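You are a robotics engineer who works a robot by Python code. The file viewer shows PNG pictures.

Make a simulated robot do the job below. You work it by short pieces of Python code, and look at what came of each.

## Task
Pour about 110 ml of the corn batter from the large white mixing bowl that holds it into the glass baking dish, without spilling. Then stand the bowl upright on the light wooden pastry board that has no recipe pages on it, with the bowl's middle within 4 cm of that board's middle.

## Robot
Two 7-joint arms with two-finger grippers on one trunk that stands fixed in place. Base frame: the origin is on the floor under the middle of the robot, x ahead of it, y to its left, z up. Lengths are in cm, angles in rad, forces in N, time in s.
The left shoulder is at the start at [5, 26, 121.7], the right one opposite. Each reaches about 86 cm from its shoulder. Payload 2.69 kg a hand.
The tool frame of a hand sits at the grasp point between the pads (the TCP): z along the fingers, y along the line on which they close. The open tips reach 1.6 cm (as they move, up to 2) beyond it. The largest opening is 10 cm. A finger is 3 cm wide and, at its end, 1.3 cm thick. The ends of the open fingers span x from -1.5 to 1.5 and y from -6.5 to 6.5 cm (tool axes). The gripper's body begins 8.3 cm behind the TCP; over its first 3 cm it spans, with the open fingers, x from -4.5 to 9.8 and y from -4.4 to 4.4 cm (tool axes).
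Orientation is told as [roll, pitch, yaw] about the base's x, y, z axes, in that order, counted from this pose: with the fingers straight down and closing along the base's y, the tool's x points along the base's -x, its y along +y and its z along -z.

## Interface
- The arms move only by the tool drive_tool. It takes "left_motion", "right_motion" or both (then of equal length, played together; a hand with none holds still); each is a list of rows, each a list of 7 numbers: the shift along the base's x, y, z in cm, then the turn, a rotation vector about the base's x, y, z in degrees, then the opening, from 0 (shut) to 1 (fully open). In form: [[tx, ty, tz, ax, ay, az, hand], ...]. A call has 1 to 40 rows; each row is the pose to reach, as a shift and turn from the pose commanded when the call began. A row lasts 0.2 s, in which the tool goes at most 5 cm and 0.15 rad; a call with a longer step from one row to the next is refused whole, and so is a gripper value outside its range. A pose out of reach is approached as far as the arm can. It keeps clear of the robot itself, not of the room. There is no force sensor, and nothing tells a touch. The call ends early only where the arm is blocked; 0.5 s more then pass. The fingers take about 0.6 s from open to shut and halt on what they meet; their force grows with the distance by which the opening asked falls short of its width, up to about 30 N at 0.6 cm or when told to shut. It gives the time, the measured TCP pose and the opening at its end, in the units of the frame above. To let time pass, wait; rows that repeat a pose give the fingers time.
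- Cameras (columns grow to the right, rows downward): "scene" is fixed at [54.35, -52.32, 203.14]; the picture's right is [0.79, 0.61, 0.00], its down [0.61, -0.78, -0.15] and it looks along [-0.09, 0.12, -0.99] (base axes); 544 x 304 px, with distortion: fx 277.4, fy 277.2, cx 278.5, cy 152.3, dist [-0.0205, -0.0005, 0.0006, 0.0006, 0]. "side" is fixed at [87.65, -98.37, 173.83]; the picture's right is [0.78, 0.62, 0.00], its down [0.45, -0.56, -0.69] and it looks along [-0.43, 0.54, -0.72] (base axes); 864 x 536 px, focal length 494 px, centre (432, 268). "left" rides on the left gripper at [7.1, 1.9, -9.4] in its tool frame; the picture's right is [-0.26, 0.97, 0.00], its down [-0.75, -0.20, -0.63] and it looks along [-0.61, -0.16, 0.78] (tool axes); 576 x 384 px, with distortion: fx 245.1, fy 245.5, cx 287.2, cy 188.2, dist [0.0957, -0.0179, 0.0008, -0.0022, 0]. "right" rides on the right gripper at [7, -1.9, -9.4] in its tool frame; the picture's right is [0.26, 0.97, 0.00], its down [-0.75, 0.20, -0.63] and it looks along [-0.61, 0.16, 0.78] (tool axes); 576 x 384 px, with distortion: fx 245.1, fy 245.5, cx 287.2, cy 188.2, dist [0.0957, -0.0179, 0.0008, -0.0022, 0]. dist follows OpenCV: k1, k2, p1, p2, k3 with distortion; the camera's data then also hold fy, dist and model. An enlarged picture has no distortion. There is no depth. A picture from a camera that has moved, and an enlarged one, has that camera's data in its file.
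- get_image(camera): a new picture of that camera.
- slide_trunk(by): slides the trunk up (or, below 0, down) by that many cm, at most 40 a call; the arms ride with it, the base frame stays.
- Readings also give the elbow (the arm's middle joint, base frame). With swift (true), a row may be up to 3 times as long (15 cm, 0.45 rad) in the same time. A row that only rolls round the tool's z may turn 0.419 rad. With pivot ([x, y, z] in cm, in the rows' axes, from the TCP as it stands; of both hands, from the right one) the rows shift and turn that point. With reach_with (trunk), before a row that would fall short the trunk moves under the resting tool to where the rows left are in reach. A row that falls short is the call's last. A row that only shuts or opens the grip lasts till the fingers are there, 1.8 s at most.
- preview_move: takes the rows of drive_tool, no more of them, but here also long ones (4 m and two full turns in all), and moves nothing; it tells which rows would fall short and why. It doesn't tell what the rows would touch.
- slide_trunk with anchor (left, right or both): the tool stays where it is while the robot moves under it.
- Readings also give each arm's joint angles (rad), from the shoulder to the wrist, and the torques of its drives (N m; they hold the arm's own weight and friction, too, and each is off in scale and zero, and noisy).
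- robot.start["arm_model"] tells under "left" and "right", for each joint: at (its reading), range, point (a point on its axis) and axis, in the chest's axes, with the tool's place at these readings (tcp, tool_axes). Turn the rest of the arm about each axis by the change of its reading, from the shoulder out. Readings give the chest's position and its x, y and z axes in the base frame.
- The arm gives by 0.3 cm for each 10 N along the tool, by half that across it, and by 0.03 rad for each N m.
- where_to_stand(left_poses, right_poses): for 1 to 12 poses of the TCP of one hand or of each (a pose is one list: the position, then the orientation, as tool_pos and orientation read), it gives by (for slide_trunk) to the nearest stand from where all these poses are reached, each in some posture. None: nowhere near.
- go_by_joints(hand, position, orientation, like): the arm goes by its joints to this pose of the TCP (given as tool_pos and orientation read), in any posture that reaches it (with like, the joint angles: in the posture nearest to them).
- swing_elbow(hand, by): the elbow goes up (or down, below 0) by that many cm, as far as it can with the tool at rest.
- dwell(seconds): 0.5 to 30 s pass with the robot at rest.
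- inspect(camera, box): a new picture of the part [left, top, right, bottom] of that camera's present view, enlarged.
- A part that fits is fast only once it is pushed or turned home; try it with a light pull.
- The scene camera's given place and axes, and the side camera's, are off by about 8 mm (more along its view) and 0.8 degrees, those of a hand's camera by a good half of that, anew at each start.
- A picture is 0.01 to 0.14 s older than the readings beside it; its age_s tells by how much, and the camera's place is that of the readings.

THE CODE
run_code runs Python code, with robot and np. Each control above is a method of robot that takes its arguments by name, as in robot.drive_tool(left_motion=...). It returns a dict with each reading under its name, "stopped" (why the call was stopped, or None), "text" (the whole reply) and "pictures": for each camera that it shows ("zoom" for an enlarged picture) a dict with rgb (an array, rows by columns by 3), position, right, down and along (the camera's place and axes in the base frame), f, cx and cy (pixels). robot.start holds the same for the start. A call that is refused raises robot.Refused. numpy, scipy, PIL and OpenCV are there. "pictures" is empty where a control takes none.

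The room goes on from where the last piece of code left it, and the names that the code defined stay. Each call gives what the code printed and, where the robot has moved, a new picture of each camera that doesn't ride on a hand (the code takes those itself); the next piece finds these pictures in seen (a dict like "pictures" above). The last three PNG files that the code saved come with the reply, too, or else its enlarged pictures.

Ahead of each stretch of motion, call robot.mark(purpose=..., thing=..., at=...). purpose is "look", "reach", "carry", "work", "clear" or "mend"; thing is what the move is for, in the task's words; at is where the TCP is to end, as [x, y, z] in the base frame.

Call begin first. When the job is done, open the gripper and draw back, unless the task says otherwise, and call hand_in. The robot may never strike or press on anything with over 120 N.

Request:
begin()

```text
The code runs in /workdir/runs/start0.
time: 0.0
left_tool_pos: [37.0, -7.24, 131.28]
left_orientation: [0.0, -0.003, 0.001]
left_finger_gap: 9.98
left_joint angles: [2.255, -0.038, -1.475, 1.25, 2.217, -1.82, 1.407]
left_joint torques: [10.32, 2.89, 6.27, -3.96, 0.14, 0.06, -0.08]
left_elbow: [30.5, 22.72, 142.74]
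right_tool_pos: [27.21, -35.22, 128.42]
right_orientation: [0.001, 0.002, -0.001]
right_finger_gap: 10.0
right_joint angles: [0.237, 2.133, 0.435, 2.082, -0.728, 1.808, -2.463]
right_joint torques: [4.8, 8.8, 4.42, -4.47, 0.08, 0.13, -0.12]
right_elbow: [2.27, -53.55, 139.93]
trunk travel left (down, up): [-27.5, 4.8]
chest position: [-0.07, -0.04, 121.64]
chest axes: [[1.0, -0.0002, 0.0], [0.0002, 1.0, 0.0], [0.0, 0.0, 1.0]]
at 0 s; pictures: scene, side
```

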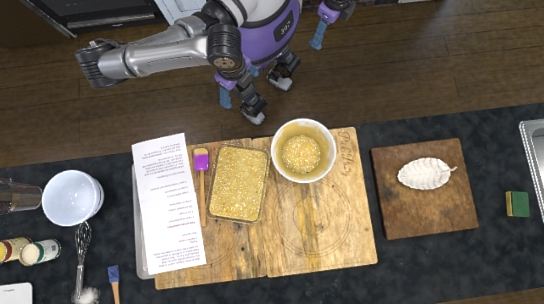

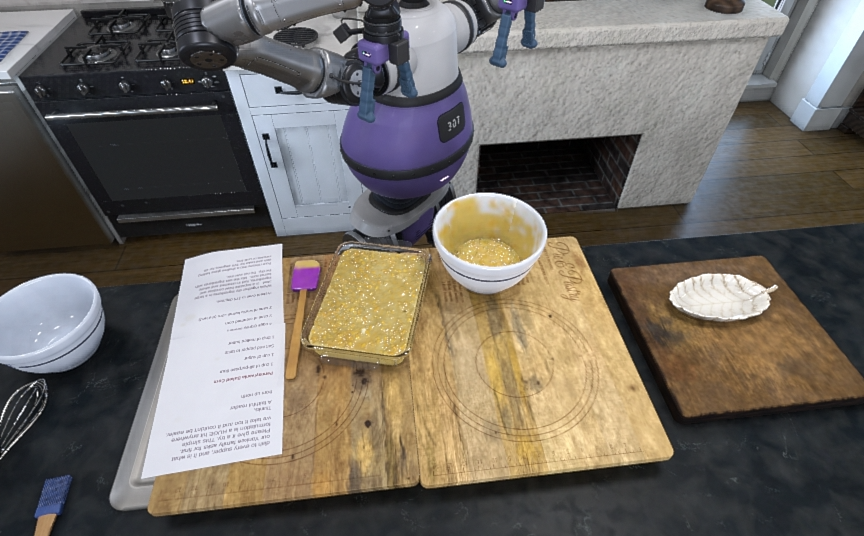

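```python
import numpy as np, cv2
from PIL import Image
print(robot.start.keys())
for k,v in robot.start['pictures'].items():
    print(k,{a:(b if a!='rgb' else b.shape) for a,b in v.items()})
print(robot.start['arm_model'])
r=robot.inspect(camera='side',box=[290,170,590,380]);print(r['text']); z1=r['pictures']['zoom'];print({a:(b if a!='rgb' else b.shape) for a,b in z1.items()})
r=robot.inspect(camera='scene',box=[190,100,390,290]); z2=r['pictures']['zoom'];print({a:(b if a!='rgb' else b.shape) for a,b in z2.items()})
```

```text
dict_keys(['stopped', 'text', 'time', 'left_tool_pos', 'left_orientation', 'left_finger_gap', 'left_joint angles', 'left_joint torques', 'left_elbow', 'right_tool_pos', 'right_orientation', 'right_finger_gap', 'right_joint angles', 'right_joint torques', 'right_elbow', 'trunk travel left (down, up)', 'chest position', 'chest axes', 'pictures', 'arm_model'])
scene {'position': array([ 54.35, -52.32, 203.14]), 'right': array([0.7893, 0.614 , 0.    ]), 'down': array([ 0.607 , -0.7803, -0.151 ]), 'along': array([-0.0927,  0.1191, -0.9885]), 'f': 277.4, 'cx': 278.5, 'cy': 152.3, 'fy': 277.2, 'dist': array([-0.0205, -0.0005,  0.0006,  0.0006,  0.    ]), 'model': 'radial', 'age_s': 0.073, 'rgb': (304, 544, 3)}
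right {'position': array([ 20.35, -37.18, 137.86]), 'right': array([-2.576e-01,  9.663e-01, -2.000e-04]), 'down': array([0.7503, 0.2001, 0.63  ]), 'along': array([ 0.6088,  0.1621, -0.7766]), 'f': 245.1, 'cx': 287.2, 'cy': 188.2, 'fy': 245.5, 'dist': array([ 0.0957, -0.0179,  0.0008, -0.0022,  0.    ]), 'model': 'radial', 'age_s': 0.037, 'rgb': (384, 576, 3)}
left {'position': array([ 29.84,  -5.41, 140.68]), 'right': array([ 0.258 ,  0.9661, -0.0016]), 'down': array([ 0.7496, -0.1991,  0.6311]), 'along': array([ 0.6094, -0.164 , -0.7756]), 'f': 245.1, 'cx': 287.2, 'cy': 188.2, 'fy': 245.5, 'dist': array([ 0.0957, -0.0179,  0.0008, -0.0022,  0.    ]), 'model': 'radial', 'age_s': 0.017, 'rgb': (384, 576, 3)}
side {'position': array([ 87.65, -98.37, 173.83]), 'right': array([0.7828, 0.6223, 0.    ]), 'down': array([ 0.4488, -0.5645, -0.6927]), 'along': array([-0.4311,  0.5422, -0.7212]), 'f': 494.5, 'cx': 432.0, 'cy': 268.0, 'age_s': 0.064, 'rgb': (536, 864, 3)}
{'left': {'at': [2.25514, -0.03787, -1.47393, 1.24983, 2.21657, -1.81985, 1.40743], 'range': [[-1.15192, 2.96706], [-0.40143, 2.56563], [-2.56563, 2.56563], [0.03491, 2.51327], [-2.86234, 2.86234], [-2.00713, 2.00713], [-3.00197, 3.00197]], 'point': [[5.0, 19.14, 0.0], [5.0, 26.0, 0.0], [12.67, 25.63, 6.25], [30.37, 22.76, 20.95], [33.52, 13.53, 24.65], [36.97, -7.27, 30.04], [36.98, -7.27, 24.54]], 'axis': [[0.0, -1.0, 0.0], [-0.6321, 0.0, 0.7749], [-0.7743, 0.0378, -0.6317], [0.6263, -0.0966, -0.7735], [-0.1586, 0.9558, -0.2478], [-0.9865, -0.1638, -0.0003], [-0.0005, 0.0012, 1.0]], 'slides': [False, False, False, False, False, False, False], 'tcp': [36.98, -7.29, 9.54], 'tool_axes': [[-1.0, -0.0012, -0.0005], [-0.0012, 1.0, -0.0012], [0.0005, -0.0012, -1.0]]}, 'right': {'at': [0.23824, 2.13349, 0.43476, 2.08148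, -0.72728, 1.80834, -2.46336], 'range': [[-1.15192, 2.96706], [-0.40143, 2.56563], [-2.56563, 2.56563], [0.03491, 2.51327], [-2.86234, 2.86234], [-2.00713, 2.00713], [-3.00197, 3.00197]], 'point': [[5.0, -19.14, 0.0], [5.0, -26.0, 0.0], [3.75, -34.37, 5.13], [2.44, -53.46, 18.23], [10.75, -48.48, 22.09], [27.23, -35.22, 27.21], [27.23, -35.22, 21.71]], 'axis': [[0.0, -1.0, 0.0], [-0.9718, 0.0, -0.236], [-0.1259, -0.8458, 0.5184], [-0.5904, 0.4838, 0.6461], [0.7571, 0.6094, 0.2354], [-0.627, 0.779, -0.0001], [0.0001, 0.0, -1.0]], 'slides': [False, False, False, False, False, False, False], 'tcp': [27.23, -35.22, 6.71], 'tool_axes': [[-1.0, 0.0005, -0.0001], [0.0005, 1.0, 0.0], [0.0001, 0.0, -1.0]]}}
2.55 times; it has an f, cx and cy of its own
{'position': array([ 87.65, -98.37, 173.83]), 'right': array([0.7828, 0.6223, 0.    ]), 'down': array([ 0.4488, -0.5645, -0.6927]), 'along': array([-0.4311,  0.5422, -0.7212]), 'f': 1262.1, 'cx': 411.6, 'cy': 250.1, 'age_s': 0.064, 'rgb': (536, 864, 3)}
{'position': array([ 54.35, -52.32, 203.14]), 'right': array([0.7893, 0.614 , 0.    ]), 'down': array([ 0.607 , -0.7803, -0.151 ]), 'along': array([-0.0927,  0.1191, -0.9885]), 'f': 445.4, 'cx': 253.3, 'cy': 84.3, 'age_s': 0.073, 'rgb': (307, 544, 3)}
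at 0 s; pictures: 002_zoom.png, 003_zoom.png
```

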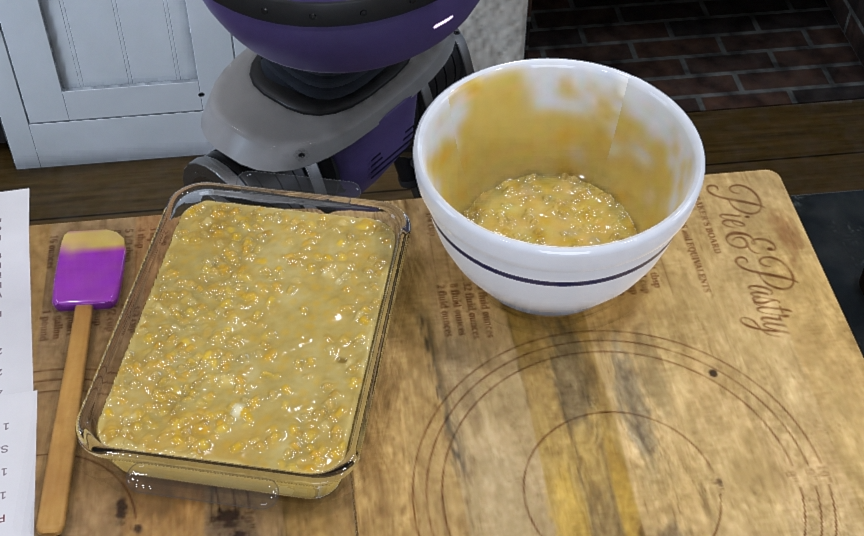

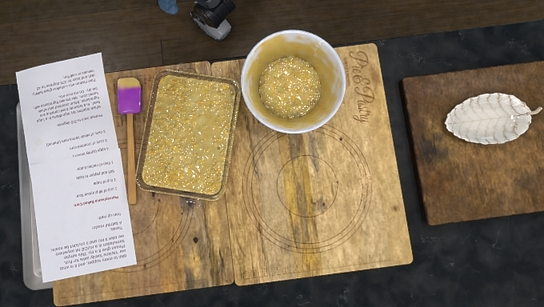

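```python
import pickle,os
def save(p,name,scale=1):
    im=Image.fromarray(p['rgb'])
    if scale!=1: im=im.resize((int(im.width*scale),int(im.height*scale)),Image.LANCZOS)
    im.save(name)
P=robot.start['pictures']
r=robot.inspect(camera='side',box=[420,180,560,305]); zb_side=r['pictures']['zoom'];print(r['text'])
r=robot.inspect(camera='scene',box=[255,110,350,190]); zb_scene=r['pictures']['zoom'];print(r['text'])
save(zb_scene,'a.png',2)
save(P['left'],'b.png',2);save(P['right'],'c.png',2)
for z in (zb_side,zb_scene):print({a:(b if a!='rgb' else b.shape) for a,b in z.items()})
```

```text
4.29 times; it has an f, cx and cy of its own
3.83 times; it has an f, cx and cy of its own
{'position': array([ 87.65, -98.37, 173.83]), 'right': array([0.7828, 0.6223, 0.    ]), 'down': array([ 0.4488, -0.5645, -0.6927]), 'along': array([-0.4311,  0.5422, -0.7212]), 'f': 2120.3, 'cx': 183.3, 'cy': 377.3, 'age_s': 0.064, 'rgb': (536, 864, 3)}
{'position': array([ 54.35, -52.32, 203.14]), 'right': array([0.7893, 0.614 , 0.    ]), 'down': array([ 0.607 , -0.7803, -0.151 ]), 'along': array([-0.0927,  0.1191, -0.9885]), 'f': 1062.4, 'cx': 179.9, 'cy': 162.5, 'age_s': 0.073, 'rgb': (307, 544, 3)}
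at 0 s; pictures: a.png, b.png, c.png
```

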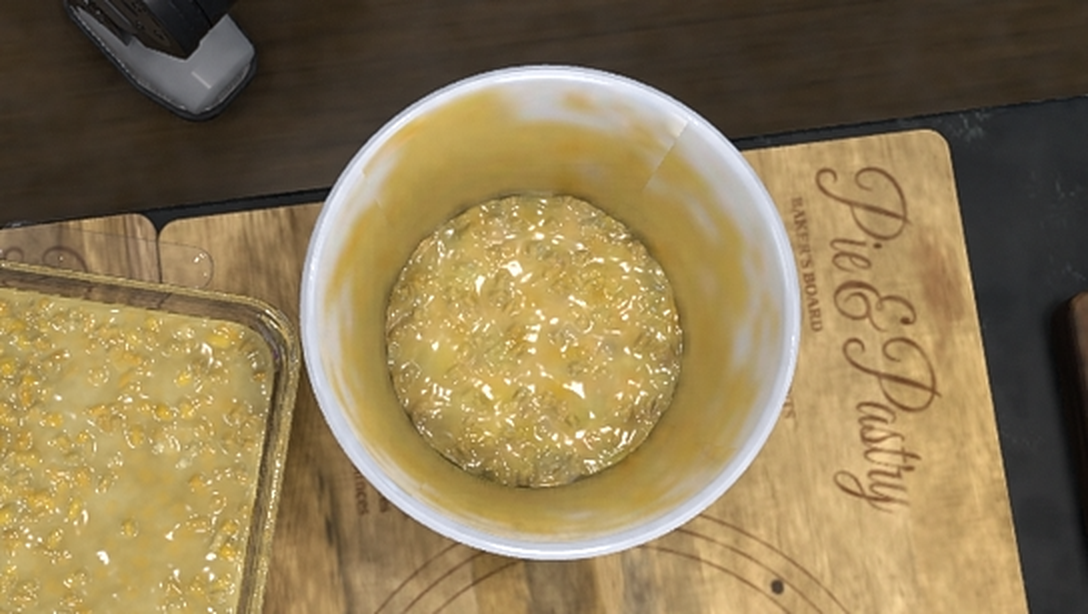

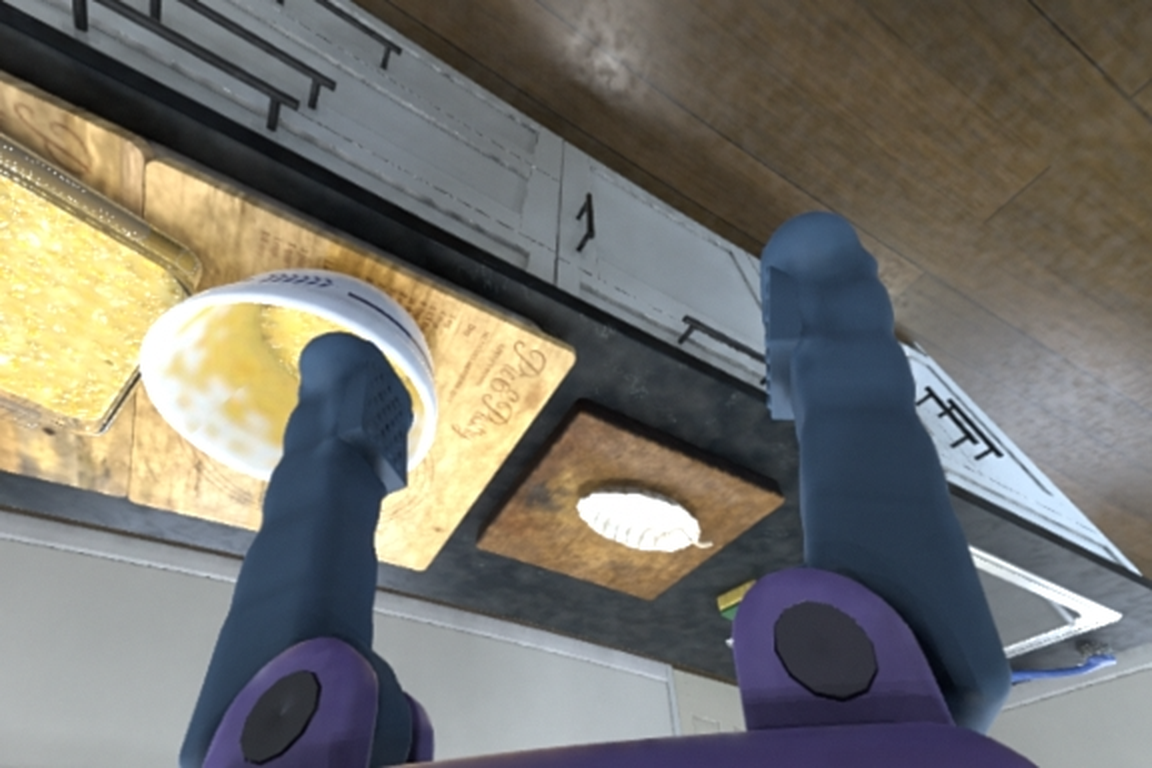

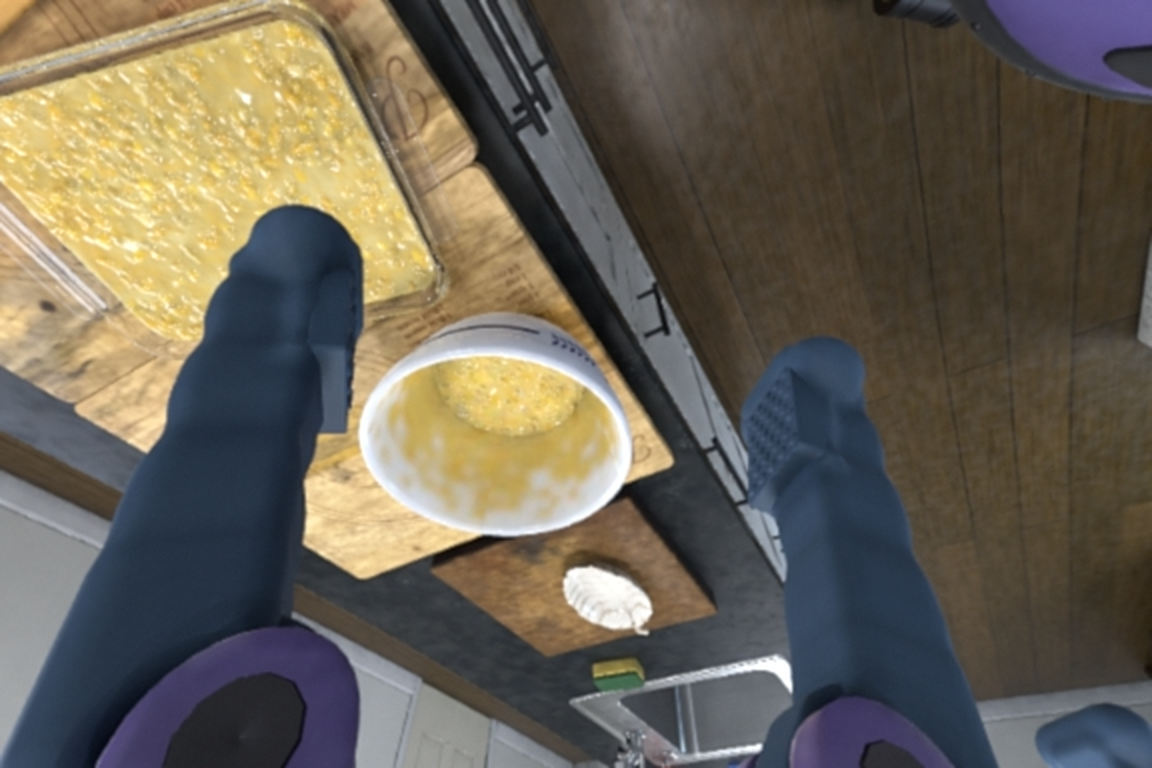

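```python
def ray(p,u,v):
    fx=p['f'];fy=p.get('fy',fx)
    if p.get('dist') is not None:
        K=np.array([[fx,0,p['cx']],[0,fy,p['cy']],[0,0,1]])
        xy=cv2.undistortPoints(np.array([[[u,v]]],float),K,np.array(p['dist'],float))[0,0]
    else: xy=np.array([(u-p['cx'])/fx,(v-p['cy'])/fy])
    d=p['right']*xy[0]+p['down']*xy[1]+p['along']
    return np.array(p['position'],float),d/np.linalg.norm(d)
def proj(p,X):
    X=np.atleast_2d(X)-p['position']
    x=X@p['right'];y=X@p['down'];z=X@p['along']
    x=x/z;y=y/z
    if p.get('dist') is not None:
        k1,k2,p1,p2,k3=p['dist'];r2=x*x+y*y
        s=1+k1*r2+k2*r2*r2+k3*r2**3
        x,y=x*s+2*p1*x*y+p2*(r2+2*x*x),y*s+p1*(r2+2*y*y)+2*p2*x*y
    return np.stack([p['f']*x+p['cx'],p.get('fy',p['f'])*y+p['cy']],1)
def onz(p,u,v,z):
    o,d=ray(p,u,v);return o+d*(z-o[2])/d[2]
def tri(obs):
    A=np.zeros((3,3));b=np.zeros(3);R=[]
    for p,u,v in obs:
        o,d=ray(p,u,v);M=np.eye(3)-np.outer(d,d);A+=M;b+=M@o;R.append((o,M))
    X=np.linalg.solve(A,b);return X,[round(float(np.linalg.norm(M@(X-o))),2) for o,M in R]
def grid(p,name,scale=2,step=50,box=None):
    im=p['rgb']
    l,t=0,0
    if box is not None:
        l,t,r_,b_=box; im=im[t:b_,l:r_]
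    im=cv2.resize(im,None,fx=scale,fy=scale,interpolation=cv2.INTER_CUBIC).copy()
    for x in range((l+step-1)//step*step,l+int(im.shape[1]/scale),step):
        X=int((x-l+.5)*scale);cv2.line(im,(X,0),(X,8),(255,0,0),1);cv2.putText(im,str(x),(X+2,18),0,.4,(255,0,0),1)
    for y in range((t+step-1)//step*step,t+int(im.shape[0]/scale),step):
        Y=int((y-t+.5)*scale);cv2.line(im,(0,Y),(8,Y),(255,0,0),1);cv2.putText(im,str(y),(10,Y+4),0,.4,(255,0,0),1)
    Image.fromarray(im).save(name)
r=robot.inspect(camera='side',box=[400,215,700,510]); zboard_side=r['pictures']['zoom']
r=robot.inspect(camera='scene',box=[240,115,400,290]); zboard_scene=r['pictures']['zoom']
save(zb_side,'a.png',1.5);save(zboard_side,'b.png',1.5);save(zboard_scene,'c.png',2.5)
```

```text
at 0 s; pictures: a.png, b.png, c.png
```

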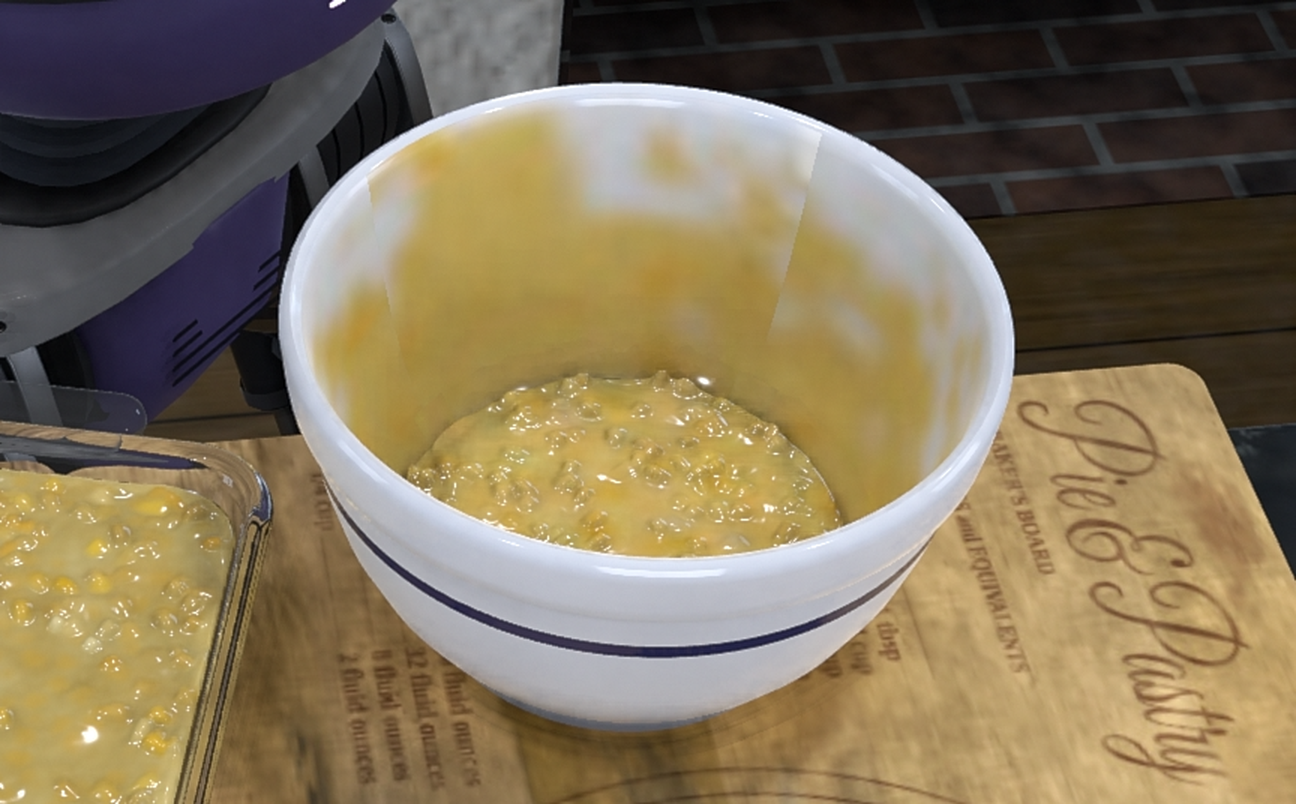

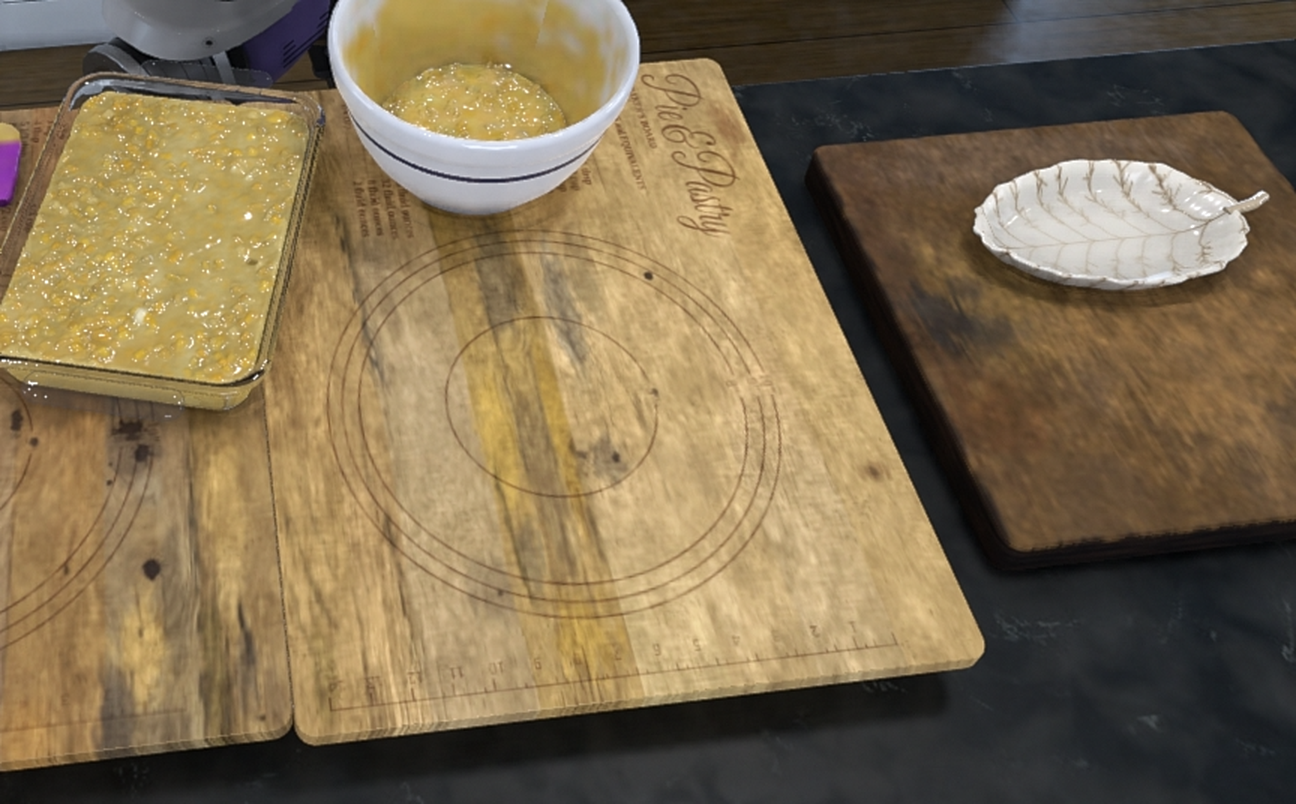

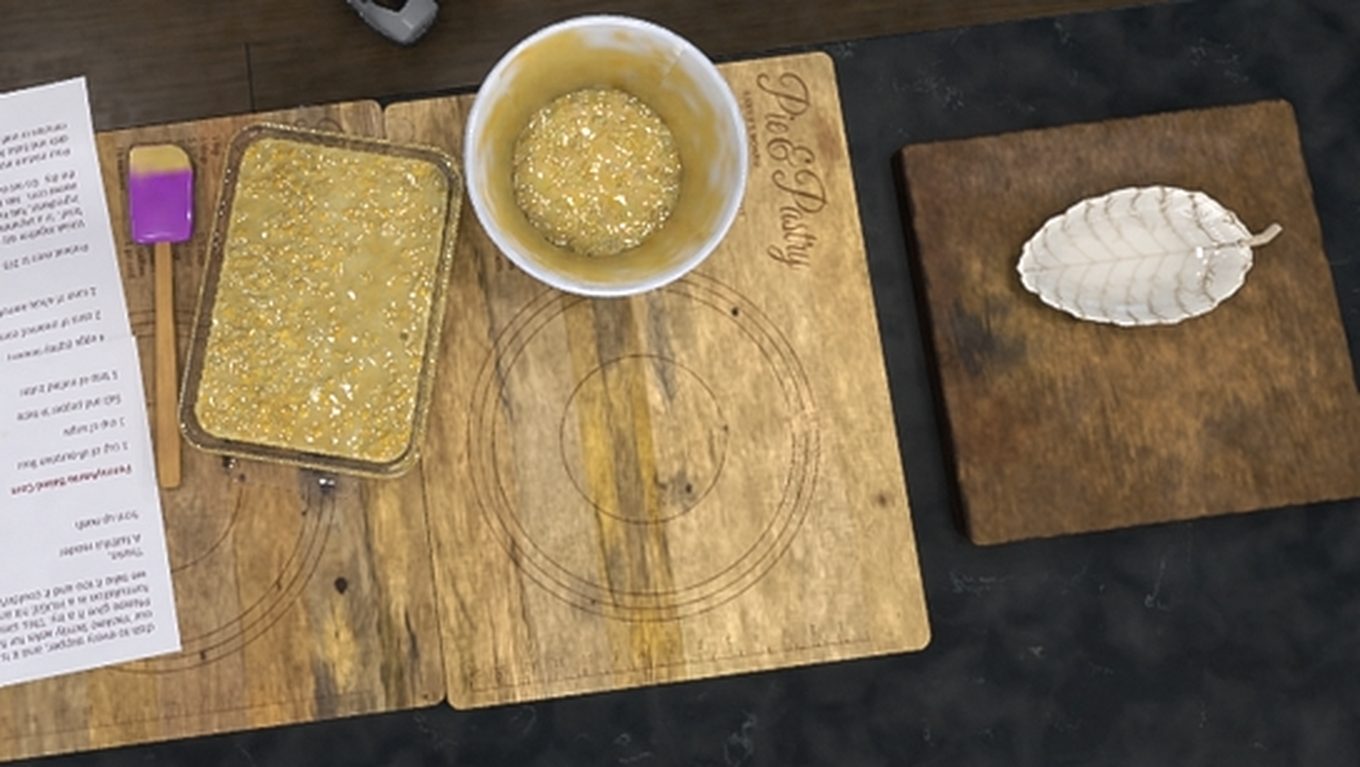

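```python
def s(p,u,v,k): return (p,(u+.5)/k-.5,(v+.5)/k-.5)
for a,b in [((648,275),(735,312)),((616,457),(688,489)),((873,470),(881,498)),((152,568),(341,584)),((655,391),(726,428)),((500,592),(593,602))]:
    print(tri([s(zboard_side,*a,1.5),s(zboard_scene,*b,2.5)]))
r=robot.inspect(camera='right',box=[160,130,350,300]); zr=r['pictures']['zoom'];print(r['text'])
r=robot.inspect(camera='left',box=[50,70,300,300]); zl=r['pictures']['zoom'];print(r['text'])
save(zr,'a.png',2);save(zl,'b.png',2)
```

```text
(array([ 68.46224372, -37.39554384,  98.33604838]), [0.09, 0.09])
(array([ 74.09599452, -51.76867245,  98.47803787]), [0.04, 0.04])
(array([ 87.2898141 , -42.42052718,  98.41663311]), [0.12, 0.12])
(array([ 56.03012555, -75.59164597,  98.31036139]), [0.15, 0.15])
(array([ 73.62800668, -45.76394111,  98.39487517]), [0.08, 0.08])
(array([ 73.30534522, -63.92627838,  98.52930086]), [0.02, 0.02])
2.30 times; it has an f, cx and cy of its own
1.70 times; it has an f, cx and cy of its own
at 0 s; pictures: a.png, b.png
```

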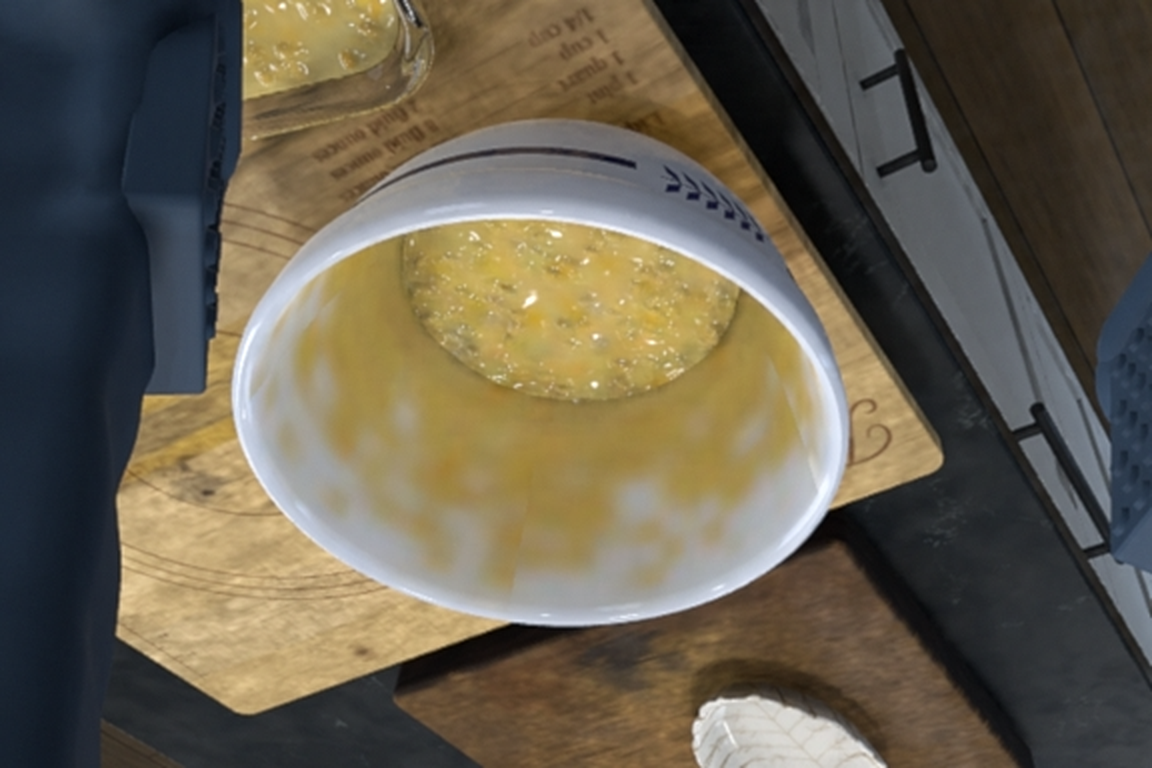

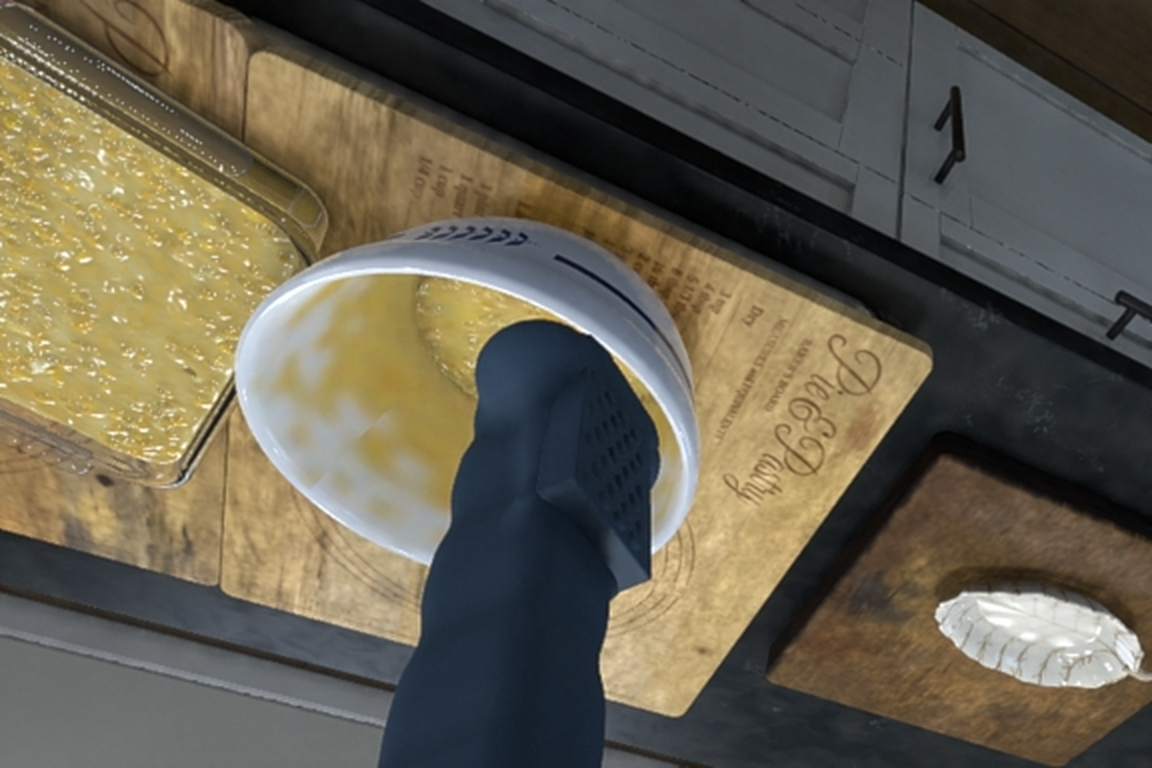

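```python
print(tri([s(zboard_side,873,470,1.5),s(zboard_scene,881,498,2.5),s(zr,360,651,2),s(zl,619,650,2)]))
print(tri([s(zr,360,651,2),s(zl,619,650,2)]))
print(tri([s(zboard_side,616,457,1.5),s(zboard_scene,688,489,2.5),s(zr,208,493,2)]))
def rect(p,z,x0=20,x1=105,y0=-95,y1=-10,res=10):
    xs=np.arange(x0,x1,1/res);ys=np.arange(y1,y0,-1/res)
    X,Y=np.meshgrid(xs,ys)
    pts=np.stack([X.ravel(),Y.ravel(),np.full(X.size,z)],1)
    uv=proj(p,pts).astype(np.float32)
    return cv2.remap(p['rgb'],uv[:,0].reshape(X.shape),uv[:,1].reshape(X.shape),cv2.INTER_CUBIC)
ims=[rect(p,98.4,res=8) for p in (zboard_side,zboard_scene,zr,zl)]
for im in ims:
    for x in range(20,105,10): cv2.line(im,((x-20)*8,0),((x-20)*8,im.shape[0]),(0,255,255),1);cv2.putText(im,str(x),((x-20)*8+2,12),0,.4,(255,0,0),1)
    for y in range(-10,-95,-10): cv2.line(im,(0,(-10-y)*8),(im.shape[1],(-10-y)*8),(0,255,255),1);cv2.putText(im,str(y),(2,(-10-y)*8+12),0,.4,(255,0,0),1)
Image.fromarray(np.vstack([np.hstack(ims[:2]),np.hstack(ims[2:])])).save('a.png')
```

```text
(array([ 85.53354131, -43.9115703 ,  99.63094508]), [1.72, 1.98, 1.56, 4.35])
(array([ 75.64157757, -41.580657  , 104.90202687]), [0.16, 0.16])
(array([ 74.0908117 , -51.62227739,  98.10539106]), [0.1, 0.17, 0.11])
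at 0 s; pictures: a.png
```

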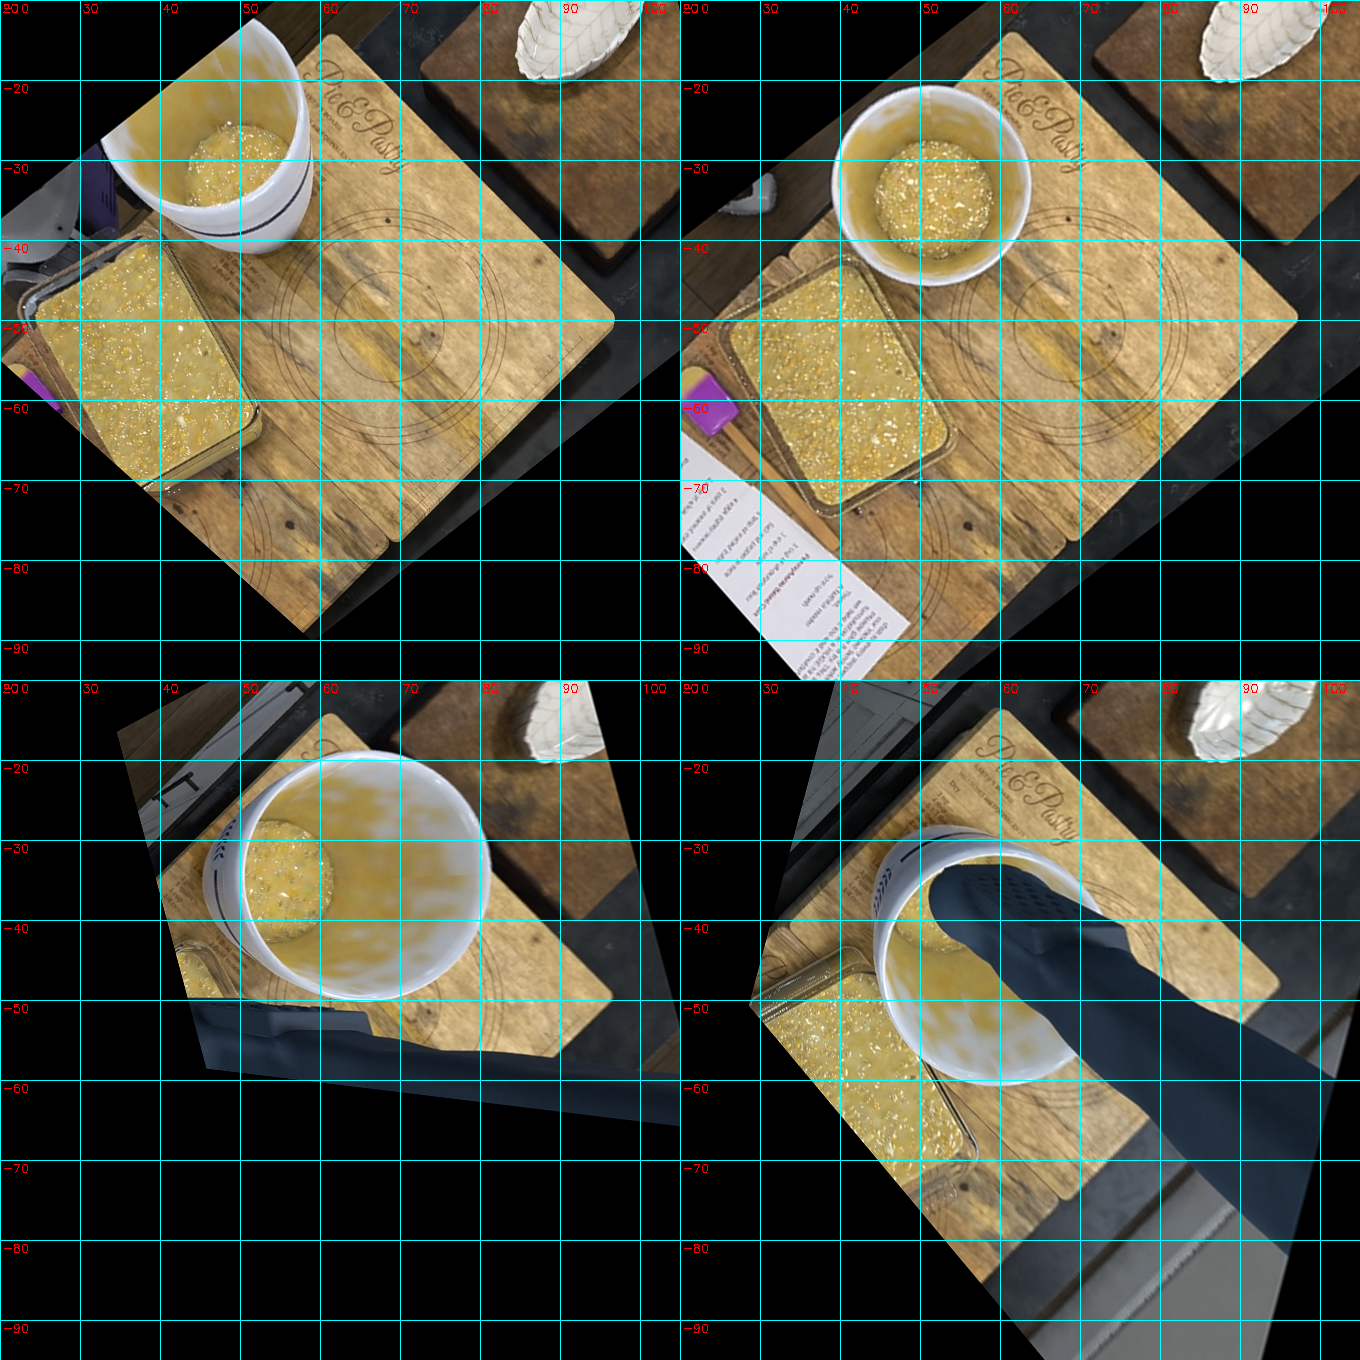

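```python
from scipy.optimize import least_squares
from scipy.spatial.transform import Rotation as Rot
res=10;x0,y1=20,-10
cams={'side':zboard_side,'scene':zboard_scene,'right':zr,'left':zl}
R_={k:cv2.cvtColor(rect(p,98.4),cv2.COLOR_RGB2GRAY).astype(np.float32) for k,p in cams.items()}
def hp(a): return cv2.GaussianBlur(a,(0,0),1.5)-cv2.GaussianBlur(a,(0,0),8)
R_={k:hp(v) for k,v in R_.items()}
cands=[(61,-20),(64,-24),(67,-28),(69,-31),(74,-52),(87,-42.5),(68.5,-37.5),(56,-75.5),(73,-64),(49,-66),(61.3,-15.5),(95,-50),(68.5,-76.5),(33,-44),(49,-44),(46,-46),(80,-48),(82,-55),(56,-56),(60,-62),(41,-37),(57,-28),(59,-25),(63,-66),(75,-45),(88,-55),(80,-63)]
obs=[]
for cx_,cy_ in cands:
    i=int((y1-cy_)*res);j=int((cx_-x0)*res);h=22
    T=R_['scene'][i-h:i+h+1,j-h:j+h+1]
    o={'scene':proj(cams['scene'],[cx_,cy_,98.4])[0]}
    txt=''
    for k in ('side','right','left'):
        w=35 if k=='left' else 12
        if min(i,j)-h-w<0: continue
        S=R_[k][i-h-w:i+h+w+1,j-h-w:j+h+w+1]
        m=cv2.matchTemplate(S,T,cv2.TM_CCOEFF_NORMED)
        _,mx,_,loc=cv2.minMaxLoc(m)
        dx,dy=(loc[0]-w)/res,-(loc[1]-w)/res
        txt+=f' {k} {mx:.2f} ({dx:.1f},{dy:.1f})'
        if mx>.68: o[k]=proj(cams[k],[cx_+dx,cy_+dy,98.4])[0]
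    print((cx_,cy_),txt)
    if len(o)>1: obs.append(((cx_,cy_),o))
```

```text
(61, -20)  side 0.99 (0.0,-0.2) right 0.55 (-0.3,-0.1) left 0.95 (-1.1,0.5)
(64, -24)  side 0.96 (0.0,-0.2) right 0.17 (-1.1,0.2) left 0.91 (-1.2,0.6)
(67, -28)  side 0.99 (-0.1,-0.2) right 0.21 (0.2,1.2) left 0.95 (-1.3,0.8)
(69, -31)  side 0.99 (-0.1,-0.2) right 0.20 (-0.1,0.0) left 0.97 (-1.3,0.9)
(74, -52)  side 0.99 (-0.1,-0.1) right 0.98 (-0.6,0.3) left 0.21 (2.7,-0.3)
(87, -42.5)  side 0.99 (-0.3,-0.2) right 0.99 (-0.6,0.0) left 0.98 (-2.0,1.4)
(68.5, -37.5)  side 0.98 (0.0,-0.2) right 0.19 (0.6,0.9) left 0.36 (0.5,3.3)
(56, -75.5)  side 0.99 (0.2,0.2) right 0.00 (-1.2,1.2) left 0.87 (-0.5,2.4)
(73, -64)  side 0.98 (-0.1,0.0) right 0.09 (0.7,0.8) left 0.63 (-1.0,2.2)
(49, -66)  side 0.48 (-1.1,0.7) right 0.05 (1.2,1.2) left 0.49 (2.0,-3.5)
(61.3, -15.5)  side 0.98 (0.0,-0.3) right 0.97 (-0.3,-0.1)
(95, -50)  side 0.91 (-0.3,-0.3) right 0.99 (-0.8,0.1) left 0.98 (-2.4,1.8)
(68.5, -76.5)  side 0.93 (0.3,-0.1) right 0.00 (-1.2,1.2) left 0.97 (-1.0,2.6)
(33, -44)  side 0.45 (1.1,-0.8) right 0.00 (-1.2,1.2) left 0.72 (0.1,1.2)
(49, -44)  side 0.30 (-1.2,-0.5) right 0.17 (-0.5,-1.2) left 0.29 (2.4,-1.7)
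(46, -46)  side 0.41 (-1.2,-0.8) right 0.34 (1.2,-0.6) left 0.54 (3.5,2.1)
(80, -48)  side 0.99 (-0.2,-0.1) right 0.98 (-0.6,0.2) left 0.40 (2.6,0.1)
(82, -55)  side 0.99 (-0.2,-0.1) right 0.33 (-0.7,0.2) left 0.25 (-3.5,3.2)
(56, -56)  side 0.99 (0.2,-0.1) right 0.22 (-0.5,-0.5) left 0.40 (1.2,1.9)
(60, -62)  side 0.98 (0.1,0.0) right 0.14 (-1.2,-1.2) left 0.41 (-2.0,-2.4)
(41, -37)  side 0.21 (-0.8,1.2) right 0.84 (0.6,-0.8) left 0.31 (-0.3,0.8)
(57, -28)  side 0.10 (0.1,0.9) right 0.39 (1.1,1.1) left 0.46 (-2.3,1.8)
(59, -25)  side 0.31 (1.1,-1.2) right 0.25 (-0.5,1.0) left 0.61 (0.0,-2.9)
(63, -66)  side 0.98 (0.1,0.0) right 0.21 (-1.2,0.9) left 0.93 (-0.8,2.1)
(75, -45)  side 0.99 (-0.1,-0.1) right 0.29 (0.0,1.1) left 0.32 (3.5,0.1)
(88, -55)  side 0.96 (-0.3,-0.1) right 0.66 (-0.7,0.3) left 0.23 (-0.4,-1.7)
(80, -63)  side 0.96 (-0.1,0.0) right -0.02 (-0.4,-0.8) left 0.38 (-3.3,0.4)
at 0 s; pictures: none, as the robot has not moved
```

```python
from scipy.ndimage import map_coordinates, gaussian_filter
# manual initial rim points (scaled pics)
man={'side':(zb_side,1.5,[(280,330),(620,83),(1014,350),(400,135),(860,140),(300,235),(985,250)]),
     'scene':(zb_scene,2,[(302,312),(550,65),(800,312),(550,559),(375,135),(725,137),(375,487),(725,487)]),
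     'right':(zr,2,[(232,395),(570,627),(848,430),(300,530),(750,582),(420,598)]),
     'left':(zl,2,[(235,365),(300,492),(400,551),(697,470),(680,527)])}
def raydist_torus(p,uv,c,R):
    # signed distance of rays to the rim's centre circle (outside +)
    out=[]
    t=np.linspace(0,2*np.pi,720,endpoint=False)
    C=np.stack([c[0]+R*np.cos(t),c[1]+R*np.sin(t),np.full_like(t,c[2])],1)
    for u,v in uv:
        o,d=ray(p,u,v)
        W=C-o;D=np.linalg.norm(W-np.outer(W@d,d),axis=1)
        i=D.argmin()
        # refine
        tt=t[i]+np.linspace(-.01,.01,41)
        C2=np.stack([c[0]+R*np.cos(tt),c[1]+R*np.sin(tt),np.full_like(tt,c[2])],1)
        W=C2-o;dm=np.linalg.norm(W-np.outer(W@d,d),axis=1).min()
        X=o+d*(c[2]-o[2])/d[2]
        out.append(dm*np.sign(np.hypot(X[0]-c[0],X[1]-c[1])-R))
    return np.array(out)
def f(x):
    return np.concatenate([raydist_torus(p,[s(p,u,v,k)[1:] for u,v in pts],x[:3],x[3])-0.35 for p,k,pts in man.values()])
sol=least_squares(f,[51,-35,111,10.5],diff_step=1e-4);print(sol.x,np.round(sol.fun,2))
```

```text
[ 51.76230763 -35.17428691 109.85572395  10.7011712 ] [ 0.06  0.15 -0.16  0.17  0.09  0.08 -0.01  0.03 -0.02  0.    0.15 -0.01
 -0.01  0.19 -0.03  0.12  0.34 -0.16  0.27  0.18  0.22 -0.33 -0.44 -0.65
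  0.01 -0.22]
at 0 s; pictures: none, as the robot has not moved
```

```python
def fit_ellipse_pts(pts):
    return cv2.fitEllipse(np.array(pts,np.float32))
def trace(p,c,R,angles,w=10,sign=-1):
    # look along the picture's outward normal of the projected circle for the strongest fall in blue
    g=gaussian_filter(p['rgb'][...,2].astype(float),0.7)
    out=[]
    for a in angles:
        def pt(a): return proj(p,[c[0]+R*np.cos(a),c[1]+R*np.sin(a),c[2]])[0]
        q=pt(a);tn=pt(a+.01)-pt(a-.01);tn/=np.linalg.norm(tn);n=np.array([tn[1],-tn[0]])
        if n@(q-proj(p,c)[0])<0:n=-n
        ts=np.arange(-w,w,.1)
        vals=map_coordinates(g,[q[1]+ts*n[1],q[0]+ts*n[0]],order=3)
        d=np.gradient(vals,.1)*sign
        i=d.argmax()
        out.append((*(q+ts[i]*n),d[i]))
    return np.array(out)
c0=sol.x[:3];R0=sol.x[3]+.35
def angs(a,b,st=6): return np.radians(np.arange(a,b,st))
rimobs={'scene':(zb_scene,trace(zb_scene,c0,R0,angs(0,360),6)),
 'side':(zb_side,trace(zb_side,c0,R0,angs(40,200),12)),
 'right':(zr,trace(zr,c0,R0,angs(-85,85),10)),
 'left':(zl,trace(zl,c0,R0,np.r_[angs(-135,-70),angs(-18,15)],16))}
ims=[]
for k,(p,T) in rimobs.items():
    im=p['rgb'].copy()
    for u,v,g in T: cv2.circle(im,(int(round(u)),int(round(v))),2,(255,0,0),-1)
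    ims.append(cv2.resize(im,(680,int(im.shape[0]*680/im.shape[1])))[:380])
Image.fromarray(np.vstack([np.hstack(ims[:2]),np.hstack([ims[2],ims[3]])])).save('a.png')
```

```text
at 0 s; pictures: a.png
```

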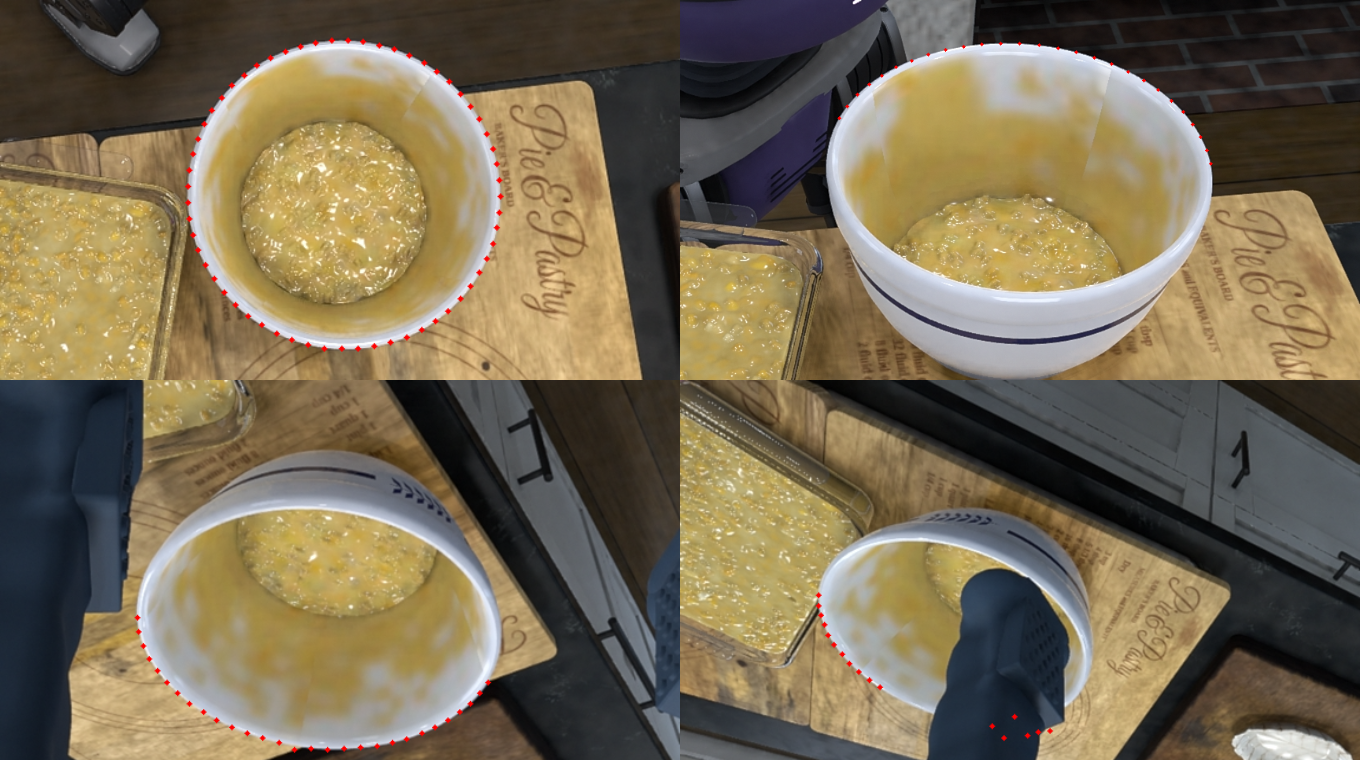

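```python
rimobs={'scene':(zb_scene,trace(zb_scene,c0,R0,angs(0,360),6),1),
 'side':(zb_side,trace(zb_side,c0,R0,angs(28,215),12),1),
 'right':(zr,trace(zr,c0,R0,angs(-100,100),10),1),
 'left':(zl,trace(zl,c0,R0,np.r_[angs(-148,-55),angs(24,50)],16),1),
 'side_in':(zb_side,trace(zb_side,c0,R0-.7,angs(-110,0),14,1),-1),
 'right_in':(zr,trace(zr,c0,R0-.7,angs(135,235),8,1),-1),
 'left_in':(zl,trace(zl,c0,R0-.7,angs(125,185),10,1),-1)}
ims={}
for k,(p,T,sg) in rimobs.items():
    kk=k.split('_')[0]
    im=ims.setdefault(kk,p['rgb'].copy())
    for u,v,g in T: cv2.circle(im,(int(round(u)),int(round(v))),2,(255,0,0),-1)
ims=[cv2.resize(im,(680,int(im.shape[0]*680/im.shape[1])))[:380] for im in ims.values()]
Image.fromarray(np.vstack([np.hstack(ims[:2]),np.hstack([ims[2],ims[3]])])).save('a.png')

def corr(p,dx):
    # dx: shift (cm) in camera axes, rotation vector (deg) in camera axes
    q=dict(p);A=np.stack([p['right'],p['down'],p['along']],1)
    U,_,Vt=np.linalg.svd(A);A=U@Vt
    q['position']=p['position']+A@dx[:3]
    B=A@Rot.from_rotvec(np.radians(dx[3:6])).as_matrix()
    q['right'],q['down'],q['along']=B[:,0],B[:,1],B[:,2]
    return q
def rays(p,uv):
    uv=np.atleast_2d(np.array(uv,float))[:,:2]
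    fx=p['f'];fy=p.get('fy',fx)
    if p.get('dist') is not None:
        K=np.array([[fx,0,p['cx']],[0,fy,p['cy']],[0,0,1]])
        xy=cv2.undistortPoints(np.ascontiguousarray(uv[:,None]),K,np.array(p['dist'],float))[:,0]
    else: xy=(uv-[p['cx'],p['cy']])/[fx,fy]
    d=np.outer(xy[:,0],p['right'])+np.outer(xy[:,1],p['down'])+p['along']
    return np.array(p['position'],float),d/np.linalg.norm(d,axis=1)[:,None]
def circdist(p,uv,c,R,M=np.eye(3)):
    o,d=rays(p,uv);o=M.T@(o-c);d=d@M
    X=o+d*(-o[2]/d[:,2])[:,None]
    t=np.arctan2(X[:,1],X[:,0]);sg=np.sign(np.hypot(X[:,0],X[:,1])-R)
    for it in range(8):
        C=np.stack([R*np.cos(t),R*np.sin(t),0*t],1);T=np.stack([-R*np.sin(t),R*np.cos(t),0*t],1)
        W=C-o;W=W-d*(W*d).sum(1)[:,None];Tp=T-d*(T*d).sum(1)[:,None]
        t=t-(W*Tp).sum(1)/(Tp*Tp).sum(1)
    return np.linalg.norm(W,axis=1)*sg
names=['scene','side','right','left']
obs2=[(c,o) for c,o in obs if c not in [(33,-44),(41,-37)]]
def fb(x):
    D={k:x[6*i:6*i+6] for i,k in enumerate(names)}
    c=x[24:27];R=x[27];r=x[28];zb=x[29];pts=x[30:].reshape(-1,2)
    out=[]
    for k in names:
        sp,sr=(.55,.5) if k in('scene','side') else (.3,.3)
        out+=list(D[k][:3]/sp)+list(D[k][3:]/sr)
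    C={k:corr(cams[k],D[k]) for k in names}
    for (cc,o),pt in zip(obs2,pts):
        for k,uv in o.items(): out+=list((proj(C[k],[*pt,zb])[0]-uv)/.4)
    for k,(p,T,sg) in rimobs.items():
        out+=list((circdist(corr(p,D[k.split('_')[0]]),T,c,R)-sg*r)/.06)
    return np.array(out)
xx=np.r_[np.zeros(24),c0,10.7,.35,98.4,np.array([c for c,o in obs2]).ravel()]
sb=least_squares(fb,xx,loss='soft_l1')
print(np.round(sb.x[:24].reshape(4,6),2),np.round(sb.x[24:30],2),np.std(sb.fun))
cov=np.linalg.inv(sb.jac.T@sb.jac);print(np.round(np.sqrt(np.diag(cov))[24:30],2))
D={k:sb.x[6*i:6*i+6] for i,k in enumerate(names)}
```

```text
[[ 0.09 -0.12  1.   -0.13 -0.11  0.  ]
 [ 0.2  -0.12 -0.14 -0.24 -0.22  0.16]
 [-0.17 -0.24  0.16  0.17 -0.01 -0.17]
 [ 0.06  0.21 -0.56 -0.22 -0.19  0.28]] [ 51.67 -35.47 109.82  10.66   0.34  97.64] 1.9151290500806584
[0.26 0.22 0.35 0.06 0.02 0.39]
at 0 s; pictures: a.png
```

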